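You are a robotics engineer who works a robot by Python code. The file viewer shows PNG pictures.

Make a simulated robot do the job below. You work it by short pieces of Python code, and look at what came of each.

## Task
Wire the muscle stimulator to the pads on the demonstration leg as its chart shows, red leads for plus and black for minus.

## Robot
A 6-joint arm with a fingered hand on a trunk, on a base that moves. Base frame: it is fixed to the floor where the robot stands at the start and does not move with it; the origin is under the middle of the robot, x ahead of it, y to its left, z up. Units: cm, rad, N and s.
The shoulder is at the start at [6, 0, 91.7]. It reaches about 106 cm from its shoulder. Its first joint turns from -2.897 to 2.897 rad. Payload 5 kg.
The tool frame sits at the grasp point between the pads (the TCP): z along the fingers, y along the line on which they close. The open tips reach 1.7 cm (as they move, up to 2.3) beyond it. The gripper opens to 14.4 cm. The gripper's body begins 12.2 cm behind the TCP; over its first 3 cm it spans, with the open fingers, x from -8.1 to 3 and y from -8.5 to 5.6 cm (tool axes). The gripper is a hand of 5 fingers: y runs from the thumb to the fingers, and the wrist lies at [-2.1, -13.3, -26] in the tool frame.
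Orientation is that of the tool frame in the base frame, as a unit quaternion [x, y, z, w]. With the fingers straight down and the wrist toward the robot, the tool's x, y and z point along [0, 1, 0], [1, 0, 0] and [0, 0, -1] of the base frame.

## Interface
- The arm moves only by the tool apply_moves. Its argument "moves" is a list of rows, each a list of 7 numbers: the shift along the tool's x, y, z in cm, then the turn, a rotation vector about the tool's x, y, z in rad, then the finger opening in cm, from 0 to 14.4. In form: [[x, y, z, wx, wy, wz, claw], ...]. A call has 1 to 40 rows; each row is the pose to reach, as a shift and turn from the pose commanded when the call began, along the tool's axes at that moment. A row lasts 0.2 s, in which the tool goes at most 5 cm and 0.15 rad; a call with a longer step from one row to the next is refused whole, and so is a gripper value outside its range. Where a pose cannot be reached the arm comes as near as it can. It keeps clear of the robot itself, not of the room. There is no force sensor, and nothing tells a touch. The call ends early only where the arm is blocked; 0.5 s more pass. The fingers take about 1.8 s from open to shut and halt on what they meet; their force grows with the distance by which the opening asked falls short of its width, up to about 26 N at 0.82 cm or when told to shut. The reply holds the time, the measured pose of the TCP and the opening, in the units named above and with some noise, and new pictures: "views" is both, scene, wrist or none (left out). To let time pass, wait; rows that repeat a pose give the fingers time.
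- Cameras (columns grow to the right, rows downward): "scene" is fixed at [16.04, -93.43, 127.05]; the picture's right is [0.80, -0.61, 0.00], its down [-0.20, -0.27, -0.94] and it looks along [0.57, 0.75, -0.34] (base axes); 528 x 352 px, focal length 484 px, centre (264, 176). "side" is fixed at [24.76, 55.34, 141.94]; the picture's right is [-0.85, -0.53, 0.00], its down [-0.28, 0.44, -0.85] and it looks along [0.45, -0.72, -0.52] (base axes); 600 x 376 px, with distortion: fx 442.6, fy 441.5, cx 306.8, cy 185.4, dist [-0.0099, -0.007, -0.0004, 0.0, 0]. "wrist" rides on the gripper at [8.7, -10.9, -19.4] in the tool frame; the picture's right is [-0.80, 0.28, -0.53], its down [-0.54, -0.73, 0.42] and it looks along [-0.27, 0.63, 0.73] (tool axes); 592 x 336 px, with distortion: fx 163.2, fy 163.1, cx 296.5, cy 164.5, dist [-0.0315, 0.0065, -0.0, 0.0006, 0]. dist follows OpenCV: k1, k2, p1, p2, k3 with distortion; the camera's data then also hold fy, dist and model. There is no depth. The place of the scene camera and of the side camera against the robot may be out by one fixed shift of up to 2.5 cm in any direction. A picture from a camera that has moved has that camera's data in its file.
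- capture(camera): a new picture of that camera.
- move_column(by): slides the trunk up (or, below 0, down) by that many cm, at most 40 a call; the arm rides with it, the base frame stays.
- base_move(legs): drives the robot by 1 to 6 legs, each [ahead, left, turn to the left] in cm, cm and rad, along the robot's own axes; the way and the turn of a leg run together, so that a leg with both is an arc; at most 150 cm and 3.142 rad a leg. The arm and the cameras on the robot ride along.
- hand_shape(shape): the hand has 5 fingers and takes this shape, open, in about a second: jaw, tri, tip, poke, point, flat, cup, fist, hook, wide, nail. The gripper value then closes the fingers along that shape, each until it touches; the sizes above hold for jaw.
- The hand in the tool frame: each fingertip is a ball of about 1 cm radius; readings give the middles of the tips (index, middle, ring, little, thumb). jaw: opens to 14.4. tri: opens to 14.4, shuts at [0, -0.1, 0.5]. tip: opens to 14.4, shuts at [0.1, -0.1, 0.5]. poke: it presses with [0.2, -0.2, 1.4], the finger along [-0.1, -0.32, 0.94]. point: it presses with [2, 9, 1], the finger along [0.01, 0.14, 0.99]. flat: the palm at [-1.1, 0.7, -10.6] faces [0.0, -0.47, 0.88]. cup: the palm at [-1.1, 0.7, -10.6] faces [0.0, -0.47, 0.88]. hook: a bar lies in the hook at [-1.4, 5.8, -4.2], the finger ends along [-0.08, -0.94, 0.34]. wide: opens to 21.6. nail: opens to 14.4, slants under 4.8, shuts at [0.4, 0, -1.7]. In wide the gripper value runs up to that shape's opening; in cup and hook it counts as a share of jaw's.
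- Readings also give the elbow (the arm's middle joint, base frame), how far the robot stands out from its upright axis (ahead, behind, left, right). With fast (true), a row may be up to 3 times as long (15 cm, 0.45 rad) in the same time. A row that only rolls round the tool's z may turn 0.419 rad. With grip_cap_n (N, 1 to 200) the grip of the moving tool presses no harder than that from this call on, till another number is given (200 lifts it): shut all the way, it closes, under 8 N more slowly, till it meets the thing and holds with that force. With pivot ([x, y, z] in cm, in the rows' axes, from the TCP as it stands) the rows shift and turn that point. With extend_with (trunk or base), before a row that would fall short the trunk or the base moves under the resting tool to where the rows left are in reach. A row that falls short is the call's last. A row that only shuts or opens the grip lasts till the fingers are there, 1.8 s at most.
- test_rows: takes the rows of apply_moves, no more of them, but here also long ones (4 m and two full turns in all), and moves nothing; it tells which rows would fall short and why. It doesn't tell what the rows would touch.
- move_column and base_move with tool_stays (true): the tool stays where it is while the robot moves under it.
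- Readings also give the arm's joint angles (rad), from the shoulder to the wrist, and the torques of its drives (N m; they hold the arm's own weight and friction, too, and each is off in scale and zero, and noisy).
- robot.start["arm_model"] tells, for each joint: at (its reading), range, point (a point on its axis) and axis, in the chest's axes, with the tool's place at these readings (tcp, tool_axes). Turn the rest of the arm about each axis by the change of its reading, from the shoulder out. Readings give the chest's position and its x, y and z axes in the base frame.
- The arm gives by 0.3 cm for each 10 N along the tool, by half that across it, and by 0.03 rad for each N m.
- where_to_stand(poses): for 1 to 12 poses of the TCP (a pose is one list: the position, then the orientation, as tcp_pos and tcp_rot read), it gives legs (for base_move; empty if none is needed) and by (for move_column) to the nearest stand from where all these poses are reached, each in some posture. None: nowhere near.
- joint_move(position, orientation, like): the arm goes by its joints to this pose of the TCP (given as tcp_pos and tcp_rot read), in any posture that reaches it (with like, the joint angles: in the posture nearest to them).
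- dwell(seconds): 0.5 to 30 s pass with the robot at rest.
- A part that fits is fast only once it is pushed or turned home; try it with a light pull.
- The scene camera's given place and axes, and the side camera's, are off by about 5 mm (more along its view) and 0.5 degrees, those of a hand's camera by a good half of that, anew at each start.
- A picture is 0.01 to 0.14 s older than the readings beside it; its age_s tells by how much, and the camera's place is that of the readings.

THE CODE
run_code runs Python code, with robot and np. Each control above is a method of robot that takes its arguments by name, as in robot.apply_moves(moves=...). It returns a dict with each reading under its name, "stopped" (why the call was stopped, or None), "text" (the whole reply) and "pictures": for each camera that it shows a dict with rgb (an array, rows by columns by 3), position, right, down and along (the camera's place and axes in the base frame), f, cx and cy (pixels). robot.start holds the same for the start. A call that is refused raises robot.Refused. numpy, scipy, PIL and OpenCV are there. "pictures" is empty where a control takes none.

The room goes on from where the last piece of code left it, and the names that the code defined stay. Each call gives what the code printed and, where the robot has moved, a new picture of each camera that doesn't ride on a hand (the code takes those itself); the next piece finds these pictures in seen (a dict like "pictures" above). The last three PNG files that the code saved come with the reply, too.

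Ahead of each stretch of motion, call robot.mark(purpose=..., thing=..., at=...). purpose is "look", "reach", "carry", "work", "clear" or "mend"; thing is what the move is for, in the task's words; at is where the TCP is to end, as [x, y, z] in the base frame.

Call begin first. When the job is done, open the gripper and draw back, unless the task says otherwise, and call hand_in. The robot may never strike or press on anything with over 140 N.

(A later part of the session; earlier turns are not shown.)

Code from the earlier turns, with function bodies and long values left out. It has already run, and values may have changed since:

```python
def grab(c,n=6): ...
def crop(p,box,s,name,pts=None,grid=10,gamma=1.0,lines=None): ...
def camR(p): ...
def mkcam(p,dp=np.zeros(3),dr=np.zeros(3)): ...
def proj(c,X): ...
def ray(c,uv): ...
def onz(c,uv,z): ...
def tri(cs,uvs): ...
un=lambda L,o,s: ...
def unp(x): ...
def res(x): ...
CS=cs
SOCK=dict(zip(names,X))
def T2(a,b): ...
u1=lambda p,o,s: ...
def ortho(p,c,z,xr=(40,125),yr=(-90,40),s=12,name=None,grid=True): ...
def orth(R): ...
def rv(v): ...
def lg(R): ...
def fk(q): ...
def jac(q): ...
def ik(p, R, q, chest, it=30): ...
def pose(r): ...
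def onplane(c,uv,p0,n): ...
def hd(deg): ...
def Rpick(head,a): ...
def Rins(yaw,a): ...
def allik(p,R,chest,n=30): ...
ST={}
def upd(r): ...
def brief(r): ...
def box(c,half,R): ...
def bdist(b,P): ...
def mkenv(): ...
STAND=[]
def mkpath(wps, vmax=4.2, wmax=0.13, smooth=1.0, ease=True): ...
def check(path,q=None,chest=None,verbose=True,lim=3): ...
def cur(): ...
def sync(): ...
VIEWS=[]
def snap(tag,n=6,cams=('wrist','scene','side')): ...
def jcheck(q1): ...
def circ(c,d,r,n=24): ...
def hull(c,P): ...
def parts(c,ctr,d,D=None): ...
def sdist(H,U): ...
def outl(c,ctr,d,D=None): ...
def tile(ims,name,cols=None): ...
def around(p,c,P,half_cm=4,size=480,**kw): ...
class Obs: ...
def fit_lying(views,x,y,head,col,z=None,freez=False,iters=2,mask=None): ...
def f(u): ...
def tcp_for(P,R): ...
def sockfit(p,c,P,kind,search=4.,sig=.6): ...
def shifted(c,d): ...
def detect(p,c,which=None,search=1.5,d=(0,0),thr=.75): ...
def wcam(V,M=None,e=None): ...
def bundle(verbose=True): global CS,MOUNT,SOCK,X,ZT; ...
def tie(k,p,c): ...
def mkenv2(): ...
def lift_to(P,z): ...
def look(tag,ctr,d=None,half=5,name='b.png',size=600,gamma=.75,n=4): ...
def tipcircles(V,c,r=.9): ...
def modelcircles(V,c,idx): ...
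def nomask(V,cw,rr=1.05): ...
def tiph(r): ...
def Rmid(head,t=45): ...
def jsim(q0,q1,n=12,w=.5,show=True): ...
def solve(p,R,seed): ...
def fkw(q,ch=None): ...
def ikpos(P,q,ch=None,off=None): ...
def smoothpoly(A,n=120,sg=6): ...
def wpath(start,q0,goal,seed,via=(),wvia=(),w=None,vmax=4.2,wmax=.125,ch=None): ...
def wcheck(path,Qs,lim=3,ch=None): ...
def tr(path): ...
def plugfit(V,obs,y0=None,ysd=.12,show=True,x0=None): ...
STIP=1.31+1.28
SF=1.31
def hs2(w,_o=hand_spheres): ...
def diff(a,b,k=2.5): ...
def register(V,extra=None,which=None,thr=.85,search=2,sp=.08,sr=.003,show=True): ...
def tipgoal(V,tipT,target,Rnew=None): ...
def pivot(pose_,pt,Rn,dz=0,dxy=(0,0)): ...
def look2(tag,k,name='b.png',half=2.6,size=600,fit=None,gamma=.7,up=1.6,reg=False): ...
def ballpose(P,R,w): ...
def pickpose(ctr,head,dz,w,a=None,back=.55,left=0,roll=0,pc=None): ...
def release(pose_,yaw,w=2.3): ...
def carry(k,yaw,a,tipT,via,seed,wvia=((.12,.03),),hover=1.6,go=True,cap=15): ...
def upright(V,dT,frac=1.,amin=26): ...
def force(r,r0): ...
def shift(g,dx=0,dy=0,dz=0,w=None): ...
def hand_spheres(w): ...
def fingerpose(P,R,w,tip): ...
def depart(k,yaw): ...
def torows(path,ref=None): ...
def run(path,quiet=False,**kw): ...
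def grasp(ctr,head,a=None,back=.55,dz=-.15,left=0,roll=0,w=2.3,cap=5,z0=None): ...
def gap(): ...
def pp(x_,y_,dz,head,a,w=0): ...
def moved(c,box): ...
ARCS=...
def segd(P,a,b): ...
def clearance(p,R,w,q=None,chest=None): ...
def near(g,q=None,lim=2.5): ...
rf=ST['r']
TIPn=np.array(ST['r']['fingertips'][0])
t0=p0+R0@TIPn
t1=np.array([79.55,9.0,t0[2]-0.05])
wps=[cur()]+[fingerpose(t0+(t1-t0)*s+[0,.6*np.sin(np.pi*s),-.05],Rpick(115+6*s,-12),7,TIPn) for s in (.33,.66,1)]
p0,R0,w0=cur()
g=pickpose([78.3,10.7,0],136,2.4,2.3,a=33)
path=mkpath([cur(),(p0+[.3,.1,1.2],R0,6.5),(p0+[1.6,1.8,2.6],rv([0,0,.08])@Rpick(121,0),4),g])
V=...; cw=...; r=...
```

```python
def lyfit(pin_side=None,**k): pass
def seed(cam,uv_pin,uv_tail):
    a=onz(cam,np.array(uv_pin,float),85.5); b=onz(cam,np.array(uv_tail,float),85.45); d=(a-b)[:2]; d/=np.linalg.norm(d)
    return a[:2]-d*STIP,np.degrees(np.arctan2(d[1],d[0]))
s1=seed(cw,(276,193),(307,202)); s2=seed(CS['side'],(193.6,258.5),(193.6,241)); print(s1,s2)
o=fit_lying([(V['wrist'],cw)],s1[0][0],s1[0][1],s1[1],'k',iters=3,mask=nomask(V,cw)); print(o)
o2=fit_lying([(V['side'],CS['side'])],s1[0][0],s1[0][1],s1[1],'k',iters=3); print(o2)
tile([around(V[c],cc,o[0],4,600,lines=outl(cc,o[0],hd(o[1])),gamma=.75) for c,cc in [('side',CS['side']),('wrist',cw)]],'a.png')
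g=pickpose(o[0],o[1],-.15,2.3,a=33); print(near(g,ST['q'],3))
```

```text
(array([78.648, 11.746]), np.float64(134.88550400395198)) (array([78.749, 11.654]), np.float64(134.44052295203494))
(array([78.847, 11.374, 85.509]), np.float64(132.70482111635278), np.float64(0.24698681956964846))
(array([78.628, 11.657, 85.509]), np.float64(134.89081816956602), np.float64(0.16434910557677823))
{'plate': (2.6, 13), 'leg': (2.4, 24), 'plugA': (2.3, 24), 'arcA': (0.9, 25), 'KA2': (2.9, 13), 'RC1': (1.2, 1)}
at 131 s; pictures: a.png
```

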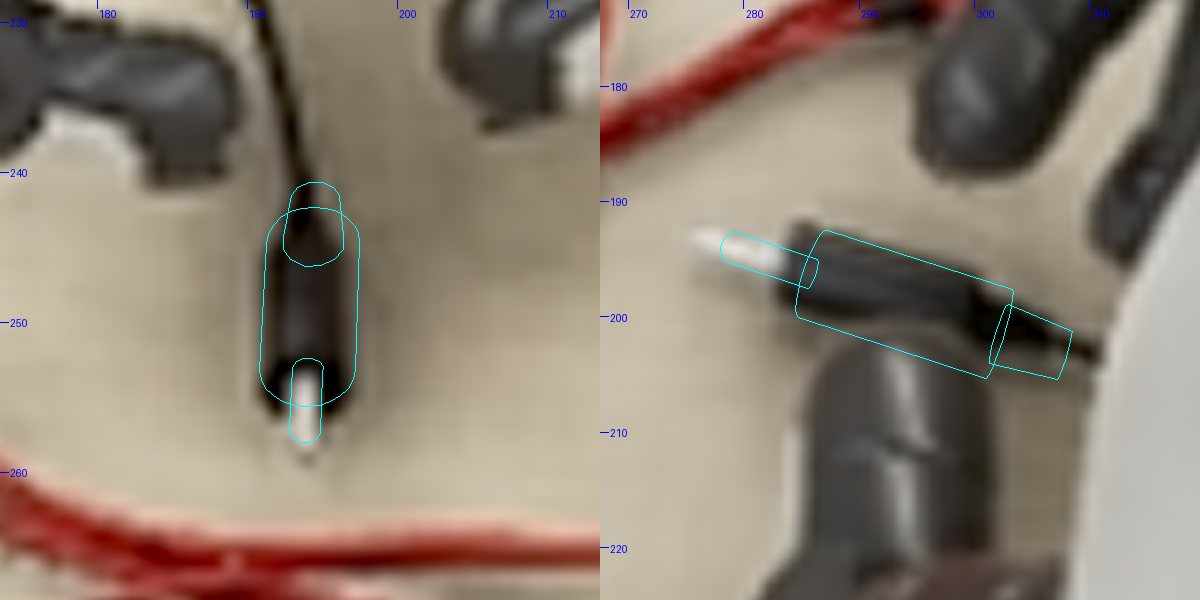

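```python
ctr=np.array([78.66,11.68,85.5]); head=136
gp=pickpose(ctr,head,-.15,2.3,a=33,back=.5)
robot.mark(purpose='reach',thing='black plug',at=gp[0].tolist())
G=grasp(ctr,head,a=33,back=.5)
V=look('kb1 shut',ctr,hd(head),half=4)
```

```text
down [85.995 86.134] F [ 0.741  0.706 -0.677] [0.3, 2.19, -1.56] [0.27, -2.31, -1.73]
shut [86.306 86.21 ] F [ 0.527 -0.246  0.051] gap 2.74 [ 0.52  1.23 -1.76] [ 0.3  -1.51 -1.78] 0.65
at 133 s; pictures: scene, side, b.png
```

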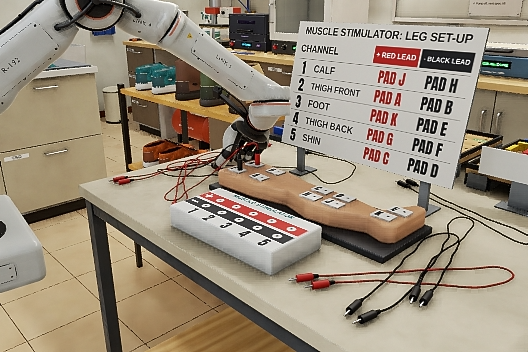

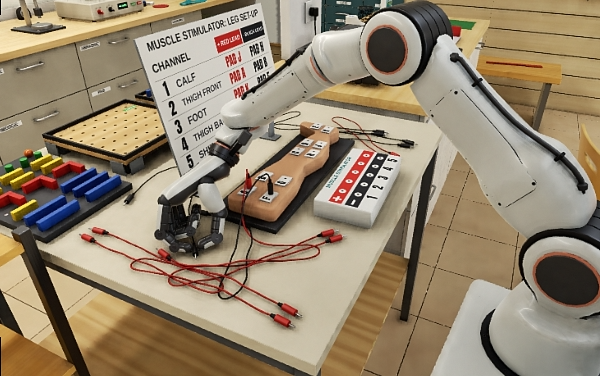

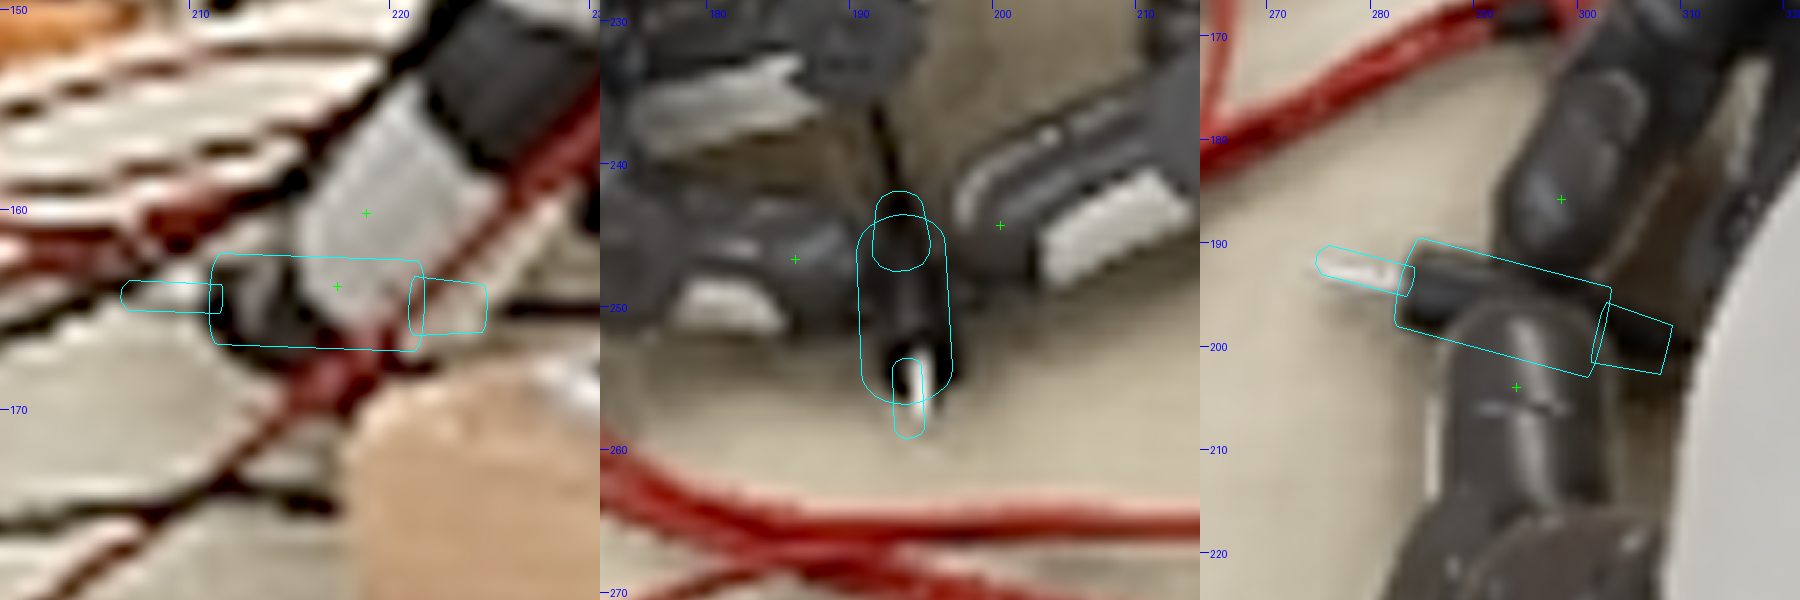

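```python
robot.mark(purpose='carry',thing='black plug to pad B',at=(SOCK['B']+[0,0,4]).tolist())
r=run([shift(G,dz=z) for z in (.7,1.5,2.3,3.2,4.2)],grip_cap_n=8); print(gap())
V=look('kb1 lifted',ctr+[0,0,4.2],hd(head),half=4)
tipT=np.array([.38,-.06,-1.4])+3.0*np.array([np.cos(np.radians(28)),0,np.sin(np.radians(28))])
for yaw in (35,46,60):
    Ri=Rins(yaw,28); p=SOCK['B']+[0,0,1.6]-Ri@tipT
    print(yaw,[s.round(2).tolist() for s in allik(p,Ri,ST['chest'])],near((p-[0,0,2.9],Ri,2.3),None,3))
```

```text
t 134.9 tcp [78.7, 11.78, 88.75] err [ 0.07 -0.01  0.01] open 0.41 q [0.17, 0.74, 0.0, 1.39, -1.82, -1.45, 2.36] tau2 -35.5 tips [0.53, 1.12, -1.59] [0.3, -1.51, -1.78]
2.63
35 [[0.63, 0.78, 0.0, 1.35, -1.41, -2.05, 0.34], [0.63, 0.78, 0.0, 1.35, 0.36, 2.05, 2.11]] {'stim': (2.5, 27), 'leg': (0.8, 0), 'plugF': (2.3, 3), 'arcF': (2.7, 3)}
46 [[0.61, 0.91, 0.0, 1.12, 0.1, 2.34, 1.94], [0.61, 0.91, 0.0, 1.12, -1.31, -2.34, 0.53]] {'leg': (0.8, 0)}
60 [] {'leg': (0.8, 0)}
at 135 s; pictures: scene, side, b.png
```

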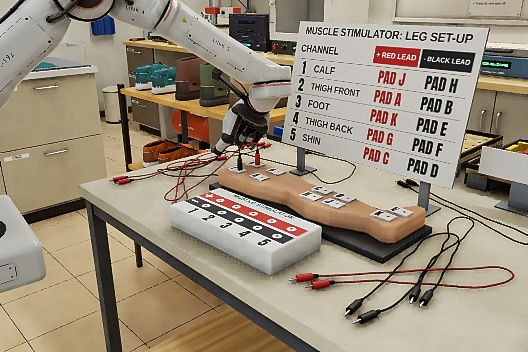

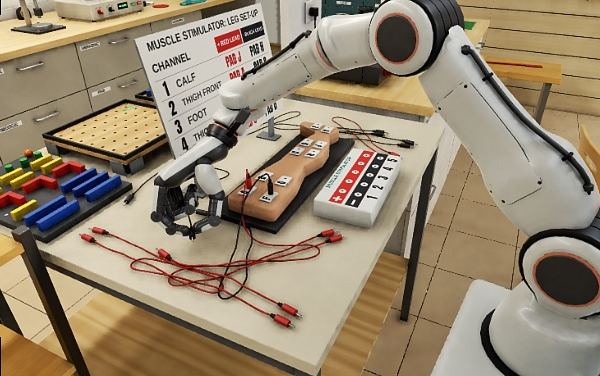

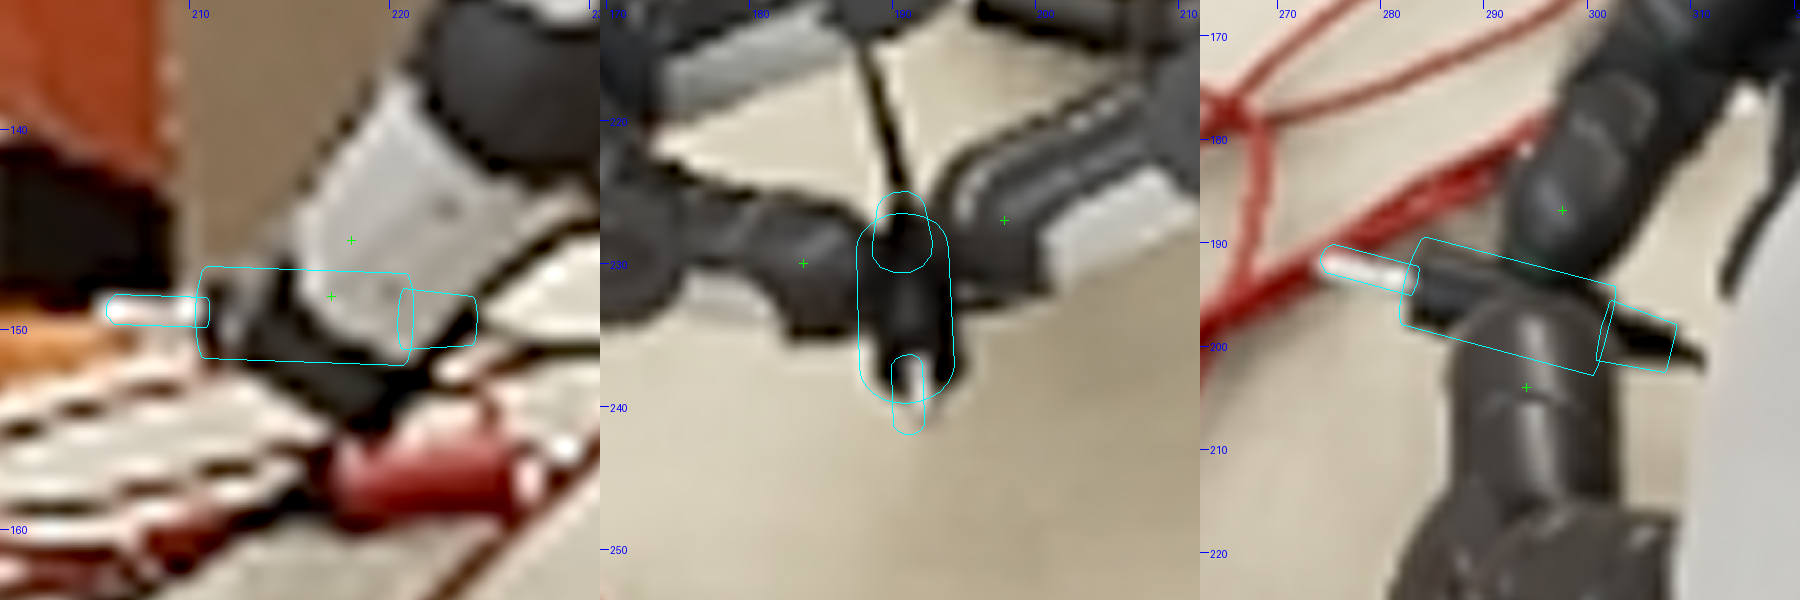

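```python
cT,dT,tipT=plugfit(V,[('wrist',STIP,(273.8,191.6),.5),('wrist',SF,(282.5,193.8),.7),('scene',STIP,(204.6,148.8),.5),('side',STIP,(191.7,241),.7),('side',SF,(191.6,236.8),.7)])
sd=np.array([0.62,0.83,0,1.25,-1.37,-2.18,0.42])
carry('B',41,30,tipT,via=[(.15,(77,12,95)),(.45,(76,6,103)),(.75,(79,-7,103)),(.92,(79,-13,98.5))],seed=sd,wvia=((.12,.02),(.8,.93)),go=False)
```

```text
centre [ 0.654 -0.2   -0.891] a 34.0 side -0.6 tip tool [ 2.802 -0.226  0.555] res [-0.  -0.1 -0.6 -0.1 -0.3 -0.1  1.8 -0.1  0.2  0.2 -0.   0.2] 
  world tip [76.634 13.459 89.809] dir [-0.726  0.687 -0.017]
rows 20 margin [2.24 1.23 1.1  1.05 0.67 0.67] q6 [-1.46 -2.19] qend [ 0.62  0.83  0.    1.23 -1.4  -2.19  0.45]
  near: {'leg': (3.81, 0, 19)}
every row is in reach
at 135 s; pictures: scene, side
```

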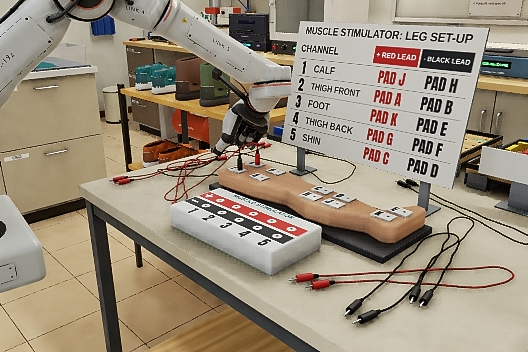

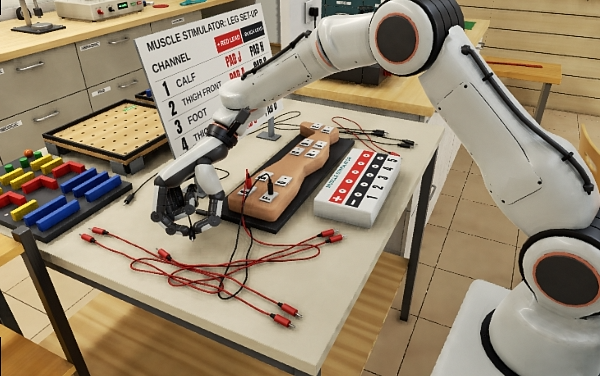

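```python
r=carry('B',41,31,tipT,via=[(.15,(77,12,95)),(.45,(76,6,102)),(.75,(79,-7,102)),(.92,(79,-13,98))],seed=sd,wvia=((.12,.02),(.8,.93)))
print(gap())
V=look2('B hover','B',fit=(cT,dT),up=2.4,half=3,reg=True)
```

```text
rows 20 margin [2.25 1.23 1.1  1.05 0.68 0.67] q6 [-1.46 -2.18] qend [ 0.62  0.83  0.    1.23 -1.41 -2.18  0.47]
  near: {'leg': (3.82, 0, 19)}
every row is in reach
t 140.1 tcp [80.06, -12.59, 94.68] err [ 0.03 -0.16 -0.04] open 0.25 q [0.61, 0.83, 0.0, 1.22, -1.41, -2.19, 0.47] tau2 -35.5 tips [0.45, 1.12, -1.52] [0.4, -1.44, -1.81]
2.56
Traceback (most recent call last):
  File "code96", line 4, in <module>
    V=look2('B hover','B',fit=(cT,dT),up=2.4,half=3,reg=True)
  File "code47", line 8, in look2
    if reg: register(V,thr=.88)
            ~~~~~~~~^^^^^^^^^^^
  File "code44", line 3, in register
    V['e']=np.zeros(6); cw=wcam(V); o=detect(V['wrist'],cw,which=which,search=search,thr=thr) if which!=[] else {}
                                      ~~~~~~^^^^^^^^^^^^^^^^^^^^^^^^^^^^^^^^^^^^^^^^^^^^^^^^^
KeyError: 'grab'
at 140 s; pictures: scene, side
```

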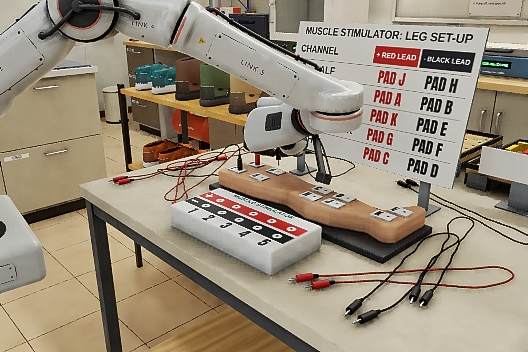

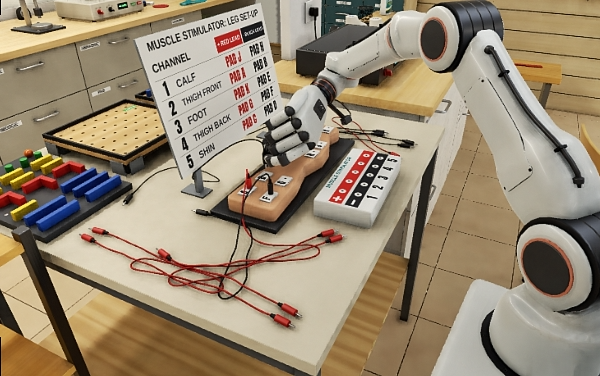

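```python
import types
def gl(f):
    out=set(f.__code__.co_names)
    for c in f.__code__.co_consts:
        if isinstance(c,types.CodeType): out|=set(c.co_names)
    return out
used={}
for k,v in list(globals().items()):
    if isinstance(v,types.FunctionType) and v.__globals__ is globals():
        for nme in gl(v):
            if nme in globals() and not callable(globals()[nme]) and not isinstance(globals()[nme],types.ModuleType): used.setdefault(nme,[]).append(k)
print(used)
names=list(SOCK)
V=look2('B hover','B',fit=(cT,dT),up=2.4,half=3,reg=True)
```

```text
{'robot': ['grab', 'run', 'tr', 'depart'], 'PIXOFF': ['proj', 'ray'], 'P0': ['unp', 'bundle', 'moved'], 'UV': ['res'], 'CS': ['T2', 'bundle', 'look', 'plugfit', 'look2'], 'JP': ['fk'], 'TR0': ['fk'], 'ACT': ['fk', 'ik', 'check', 'wcheck', 'force'], 'Q0': ['fk'], 'JA': ['fk'], 'TP0': ['fk'], 'UP': ['Rpick', 'Rins', 'Rmid', 'upright'], 'rng': ['allik'], 'ST': ['upd', 'check', 'torows', 'run', 'cur', 'sync', 'snap', 'jcheck', 'bundle', 'look', 'jsim', 'solve', 'fkw', 'ikpos', 'wpath', 'wcheck', 'carry', 'force', 'depart', 'grasp', 'gap', 'near'], 'ZT': ['mkenv', 'fit_lying', 'bundle', 'mkenv2', 'pickpose'], 'ARCS': ['clearance'], 'LOOSE': ['clearance'], 'JR': ['check', 'wcheck'], 'VIEWS': ['snap', 'bundle', 'moved'], 'DIM': ['parts', 'fit_lying'], 'x': ['fit_lying', 'bundle', 'plugfit', 'register'], 'PC': ['tcp_for', 'jsim', 'ikpos', 'wpath', 'ballpose', 'pickpose', 'force'], 'MP0': ['wcam'], 'MR0': ['wcam'], 'MOUNT': ['wcam', 'bundle'], 'names': ['detect', 'bundle'], 'STAND': ['detect', '_clear0'], 'SOCK': ['detect', 'bundle', 'register', 'look2', 'carry', '_clear0'], 'OBS': ['bundle'], 'X': ['bundle'], 'TIES': ['bundle'], 'LY': ['tie'], 'STIP': ['plugfit', 'look2', 'seed'], 'SR': ['look2'], 'A_': ['pickpose'],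 'ENV': ['_clear0']}
e [ 0.004  0.162 -0.109 -0.001 -0.003 -0.   ] {'R1': [-0.0, -0.1], 'B': [-0.0, 0.0], 'G': [-0.1, 0.1], 'C': [0.1, -0.0]}
tip - socket by last fit [0.025 0.009 1.448]
at 140 s; pictures: b.png
```

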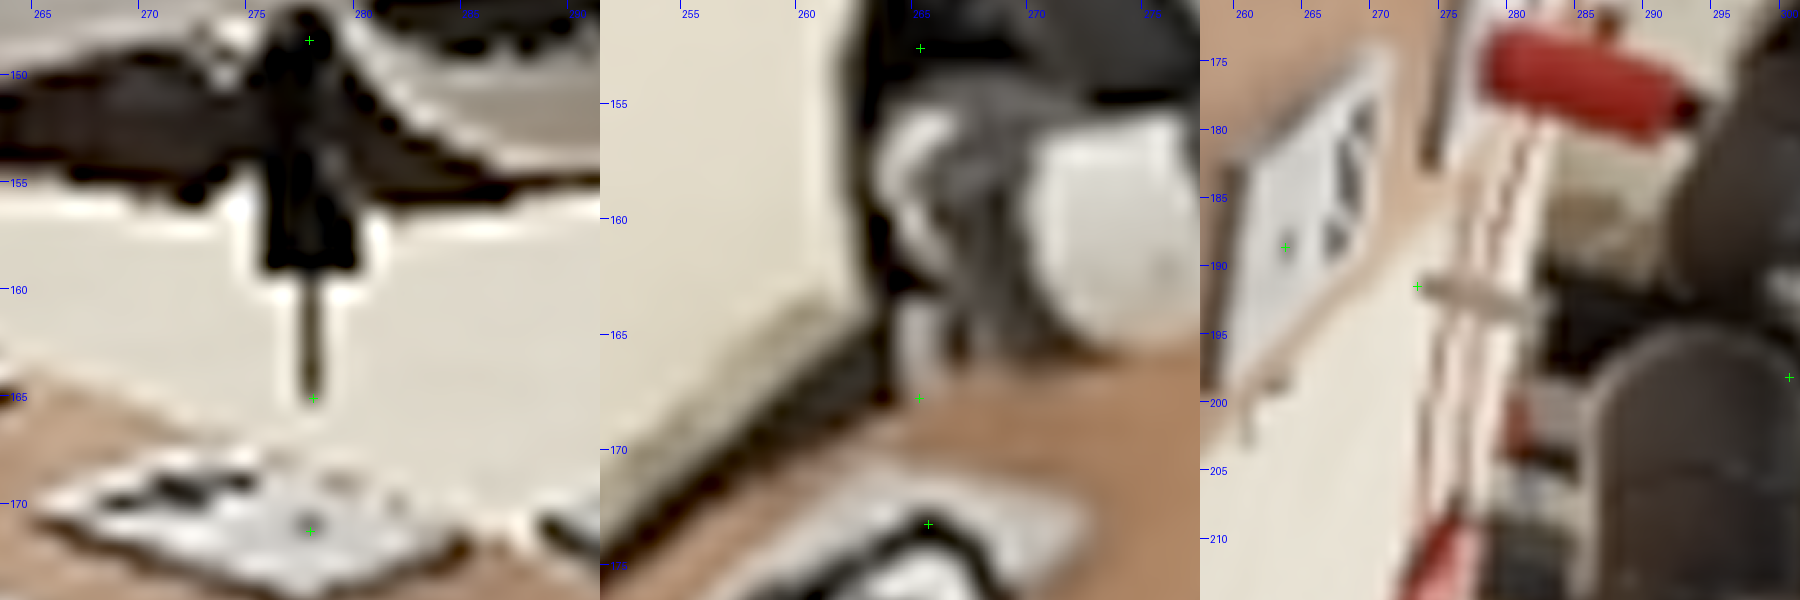

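```python
cT,dT,tipT=plugfit(V,[('wrist',STIP,(273.5,191.5),.4),('wrist',SF,(282.2,193.3),.6),('scene',STIP,(278.1,165.2),.4),('scene',SF,(278.0,159.0),.4),('side',STIP,(265.4,167.8),.5),('side',SF,(265.3,163.0),.6)])
Rn=upright(V,dT)
g=tipgoal(V,tipT,SOCK['B']+[0,0,.35],Rn)
print(near(shift(g,dz=-1.7,w=2.3),ST['q']))
r=run(mkpath([cur(),g],vmax=.8))
V=look2('B near','B',fit=(cT,dT),up=1.0,half=2.2,reg=True)
```

```text
centre [ 0.59  -0.134 -0.81 ] a 31.3 side -1.8 tip tool [ 2.802 -0.217  0.535] res [ 0.2 -0.2  0.3 -0.1  0.4  0.6 -0.1 -0.3 -0.1  1.4  0.  -0.1 -0.2 -0.1] 
  world tip [ 79.455 -13.231  91.894] dir [ 0.022 -0.018 -1.   ]
hand lean 31.2, roll 1.6
{'leg': (1.1, 0)}
t 141.1 tcp [80.11, -12.41, 93.5] err [ 0.03  0.07 -0.11] open 0.25 q [0.61, 0.86, 0.0, 1.21, -1.4, -2.2, 0.48] tau2 -36.3 tips [0.45, 1.12, -1.52] [0.4, -1.44, -1.81]
e [-0.011  0.046  0.016 -0.     0.     0.   ] {'R1': [0.0, -0.1], 'B': [-0.1, 0.2], 'C': [0.1, -0.1], 'H': [-0.0, 0.0]}
tip - socket by last fit [-0.005  0.105  0.404]
at 141 s; pictures: scene, side, b.png
```

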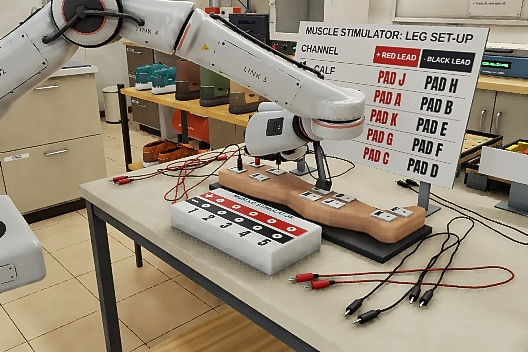

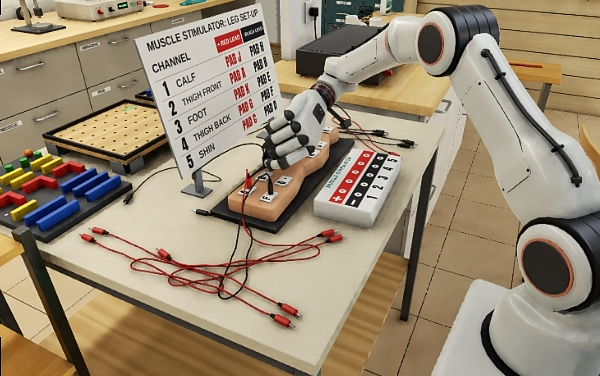

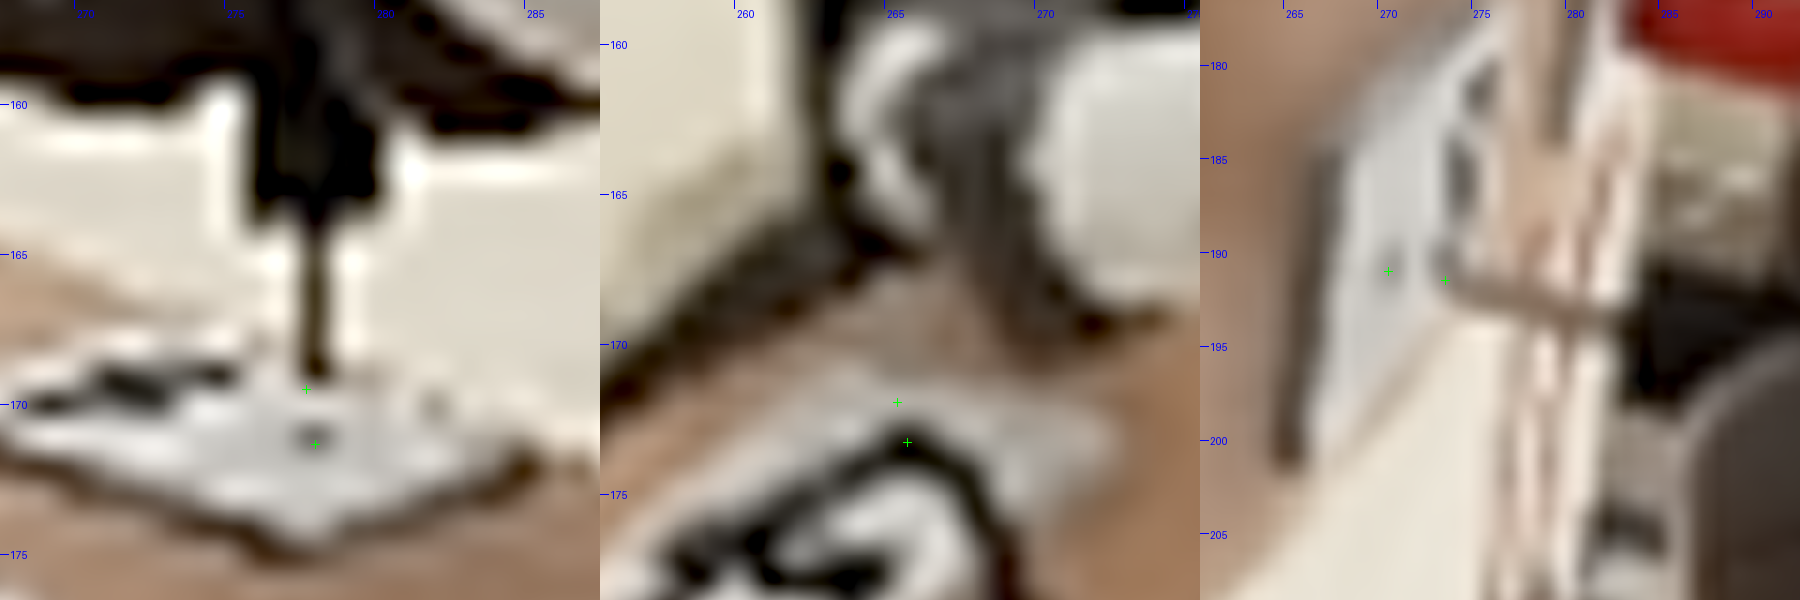

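```python
def intool(V,tipT):
    e=V.get('e',np.zeros(6)); return V['p']+e[:3]+rv(e[3:])@V['R']@tipT
def push(k,g0,dzs,rf,cap=25,tip=None):
    r=run([shift(g0,dz=z) for z in dzs],quiet=True,grip_cap_n=cap); F=force(r,rf); p,R=pose(r)
    print('dz %.2f F'%dzs[-1],F.round(1),'tip-sock',(p+R@tip-SOCK[k]).round(2),'tiph-sock',(tiph(r)-SOCK[k][2]).round(2),'gap %.2f'%gap()); return F
rf=ST['r']; g0=shift(cur(),dy=-.04)
robot.mark(purpose='work',thing='black plug into pad B',at=shift(g0,dz=-1.7)[0].tolist())
F=push('B',g0,(-.3,-.6,-.95),rf,tip=tipT)
if F[2]<7:
    F=push('B',g0,(-1.4,-1.9,-2.3,-2.7),rf,tip=tipT)
V=look2('B in','B',fit=(cT,dT),up=1.0,half=2.2)
```

```text
dz -0.95 F [-0.1  1.   2.8] tip-sock [ 0.1  -0.04 -0.41] tiph-sock [2.7  2.92] gap 2.54
dz -2.70 F [ 1.   0.6 17.5] tip-sock [ 0.02 -0.06 -1.63] tiph-sock [1.48 1.76] gap 2.48
tip - socket by last fit [ 0.02  -0.065 -1.627]
at 143 s; pictures: scene, side, b.png
```

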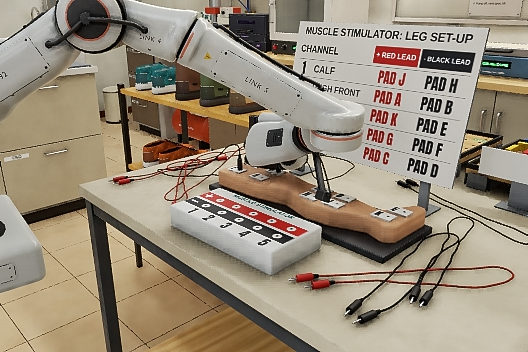

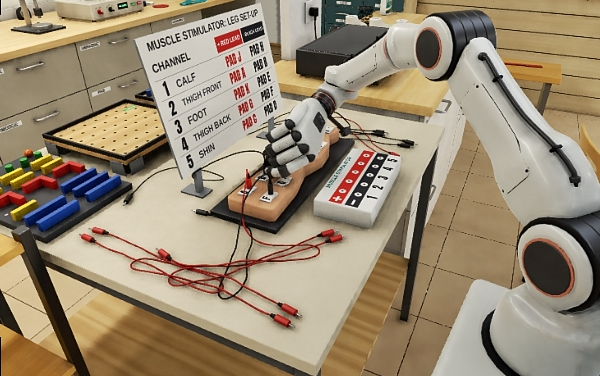

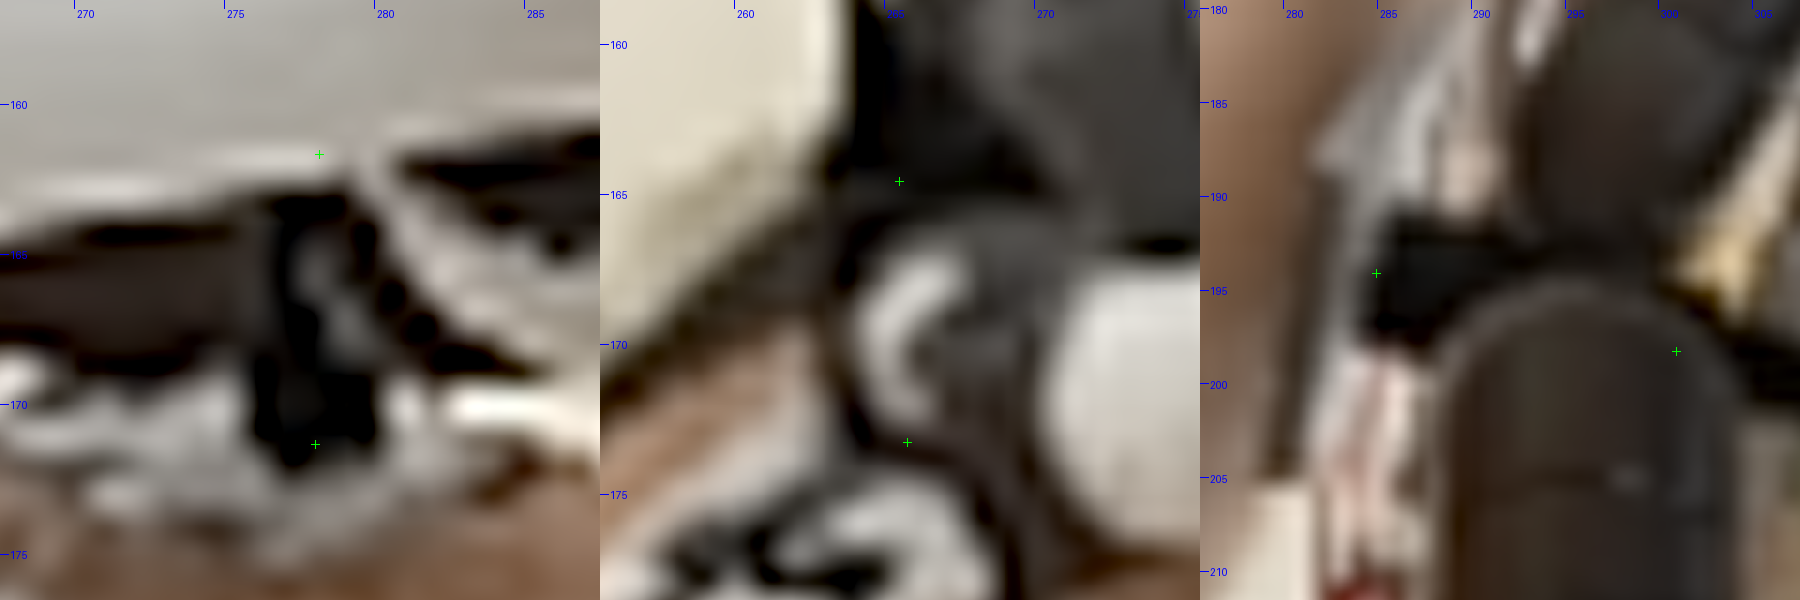

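```python
def pulltest(k,g0,dz,Fz,rf,tip,extra=.28):
    n=dz+Fz/23
    r=run([shift(g0,dz=n),shift(g0,dz=n+extra)],quiet=True); F=force(r,rf); p,R=pose(r)
    print('pull F',F.round(1),'tip-sock',(p+R@tip-SOCK[k]).round(2),'gap %.2f'%gap())
    ST['neutral']=shift(g0,dz=n); return F
F=push('B',g0,(-2.88,),rf,tip=tipT)
F=pulltest('B',g0,-2.88,F[2],rf,tipT)
V=look2('B pull','B',up=1.0,half=2.2)
```

```text
dz -2.88 F [-0.4 -0.6 19.2] tip-sock [ 0.1  -0.13 -1.68] tiph-sock [1.42 1.87] gap 2.60
pull F [-0.3 -1.3 -8.6] tip-sock [ 0.01  0.05 -1.53] gap 2.51
at 145 s; pictures: scene, side, b.png
```

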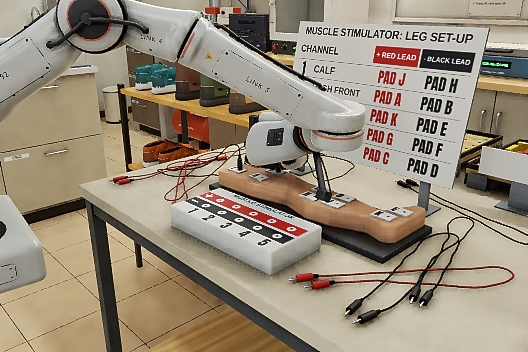

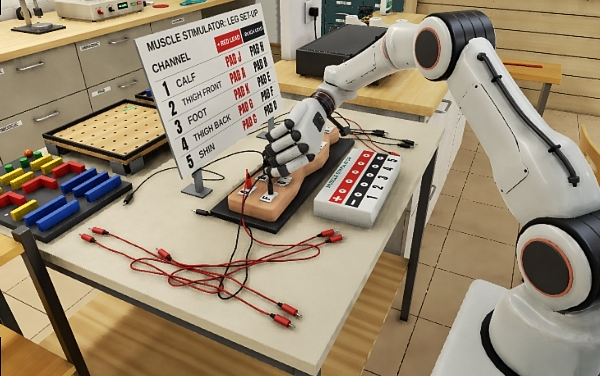

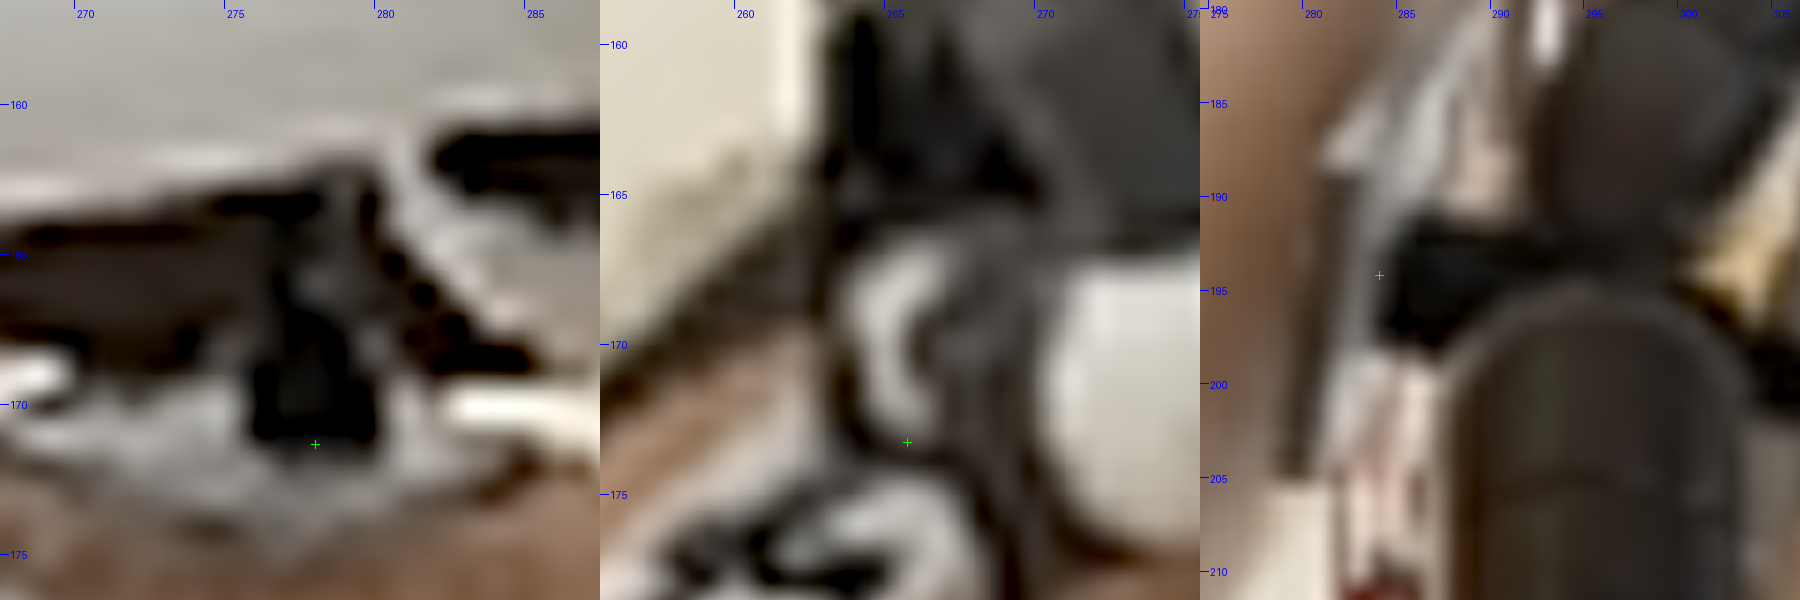

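```python
def seat(img,k,cam='scene'):
    uv=proj(CS[cam],SOCK[k]); u=int(round(uv[0])); v=int(round(uv[1]))
    print(k,uv.round(1)); print('   cols',list(range(u-3,u+4)))
    for vv in range(v-1,v+4): print('  ',vv,img[vv,u-3:u+4,1].round(0).astype(int).tolist())
seat(VIEWS[-2]['scene']['img'],'B'); seat(V['scene']['img'],'B'); seat(V['scene']['img'],'F'); seat(V['scene']['img'],'A')
```

```text
B [278.  171.3]
   cols [275, 276, 277, 278, 279, 280, 281]
   170 [153, 11, 6, 3, 0, 18, 189]
   171 [124, 7, 0, 0, 0, 5, 132]
   172 [100, 84, 3, 16, 41, 56, 133]
   173 [96, 104, 72, 83, 93, 110, 77]
   174 [28, 55, 76, 99, 94, 73, 60]
B [278.  171.3]
   cols [275, 276, 277, 278, 279, 280, 281]
   170 [140, 8, 6, 4, 0, 10, 147]
   171 [120, 5, 0, 0, 0, 6, 133]
   172 [98, 96, 38, 46, 41, 58, 137]
   173 [112, 88, 85, 80, 101, 104, 73]
   174 [33, 60, 66, 82, 61, 64, 56]
F [239.5 169.3]
   cols [237, 238, 239, 240, 241, 242, 243]
   168 [201, 18, 12, 5, 0, 87, 166]
   169 [142, 10, 0, 6, 1, 60, 204]
   170 [196, 135, 60, 138, 128, 236, 221]
   171 [214, 215, 224, 236, 206, 161, 52]
   172 [117, 182, 150, 85, 22, 28, 86]
A [257.1 163.9]
   cols [254, 255, 256, 257, 258, 259, 260]
   163 [145, 141, 142, 148, 145, 144, 147]
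   164 [166, 144, 142, 145, 146, 140, 144]
   165 [34, 137, 126, 125, 128, 124, 118]
   166 [83, 70, 50, 32, 6, 6, 12]
   167 [74, 72, 82, 27, 28, 126, 38]
at 145 s; pictures: none, as the robot has not moved
```

```python
STAND.append('B'); ARCS['B']=[(79.45,-13.24,94),(80.5,-12.2,96.3),(84,-9,96),(88,-5,92),(92,-1,86)]
print([ (i,v['tag']) for i,v in enumerate(VIEWS)][-16:])
vs=[v for v in VIEWS if v['tag'] in ('kb1 dragged','kb1 lifted','kb1 hover')]
for i,v in enumerate(vs):
    ortho(v['wrist'],wcam(v),85.2,(60,90),(0,24),40,name='abc'[i]+'.png')
```

```text
[(43, 'setKB1'), (44, 'preKB1b'), (45, 'grKB1b'), (46, 'setKB1b'), (47, 'state'), (48, 'kb1'), (49, 'kb1 press'), (50, 'kb1 dragged'), (51, 'kb1 hover'), (52, 'kb1 shut'), (53, 'kb1 lifted'), (54, 'B hover'), (55, 'B hover'), (56, 'B near'), (57, 'B in'), (58, 'B pull')]
at 145 s; pictures: a.png, b.png, c.png
```

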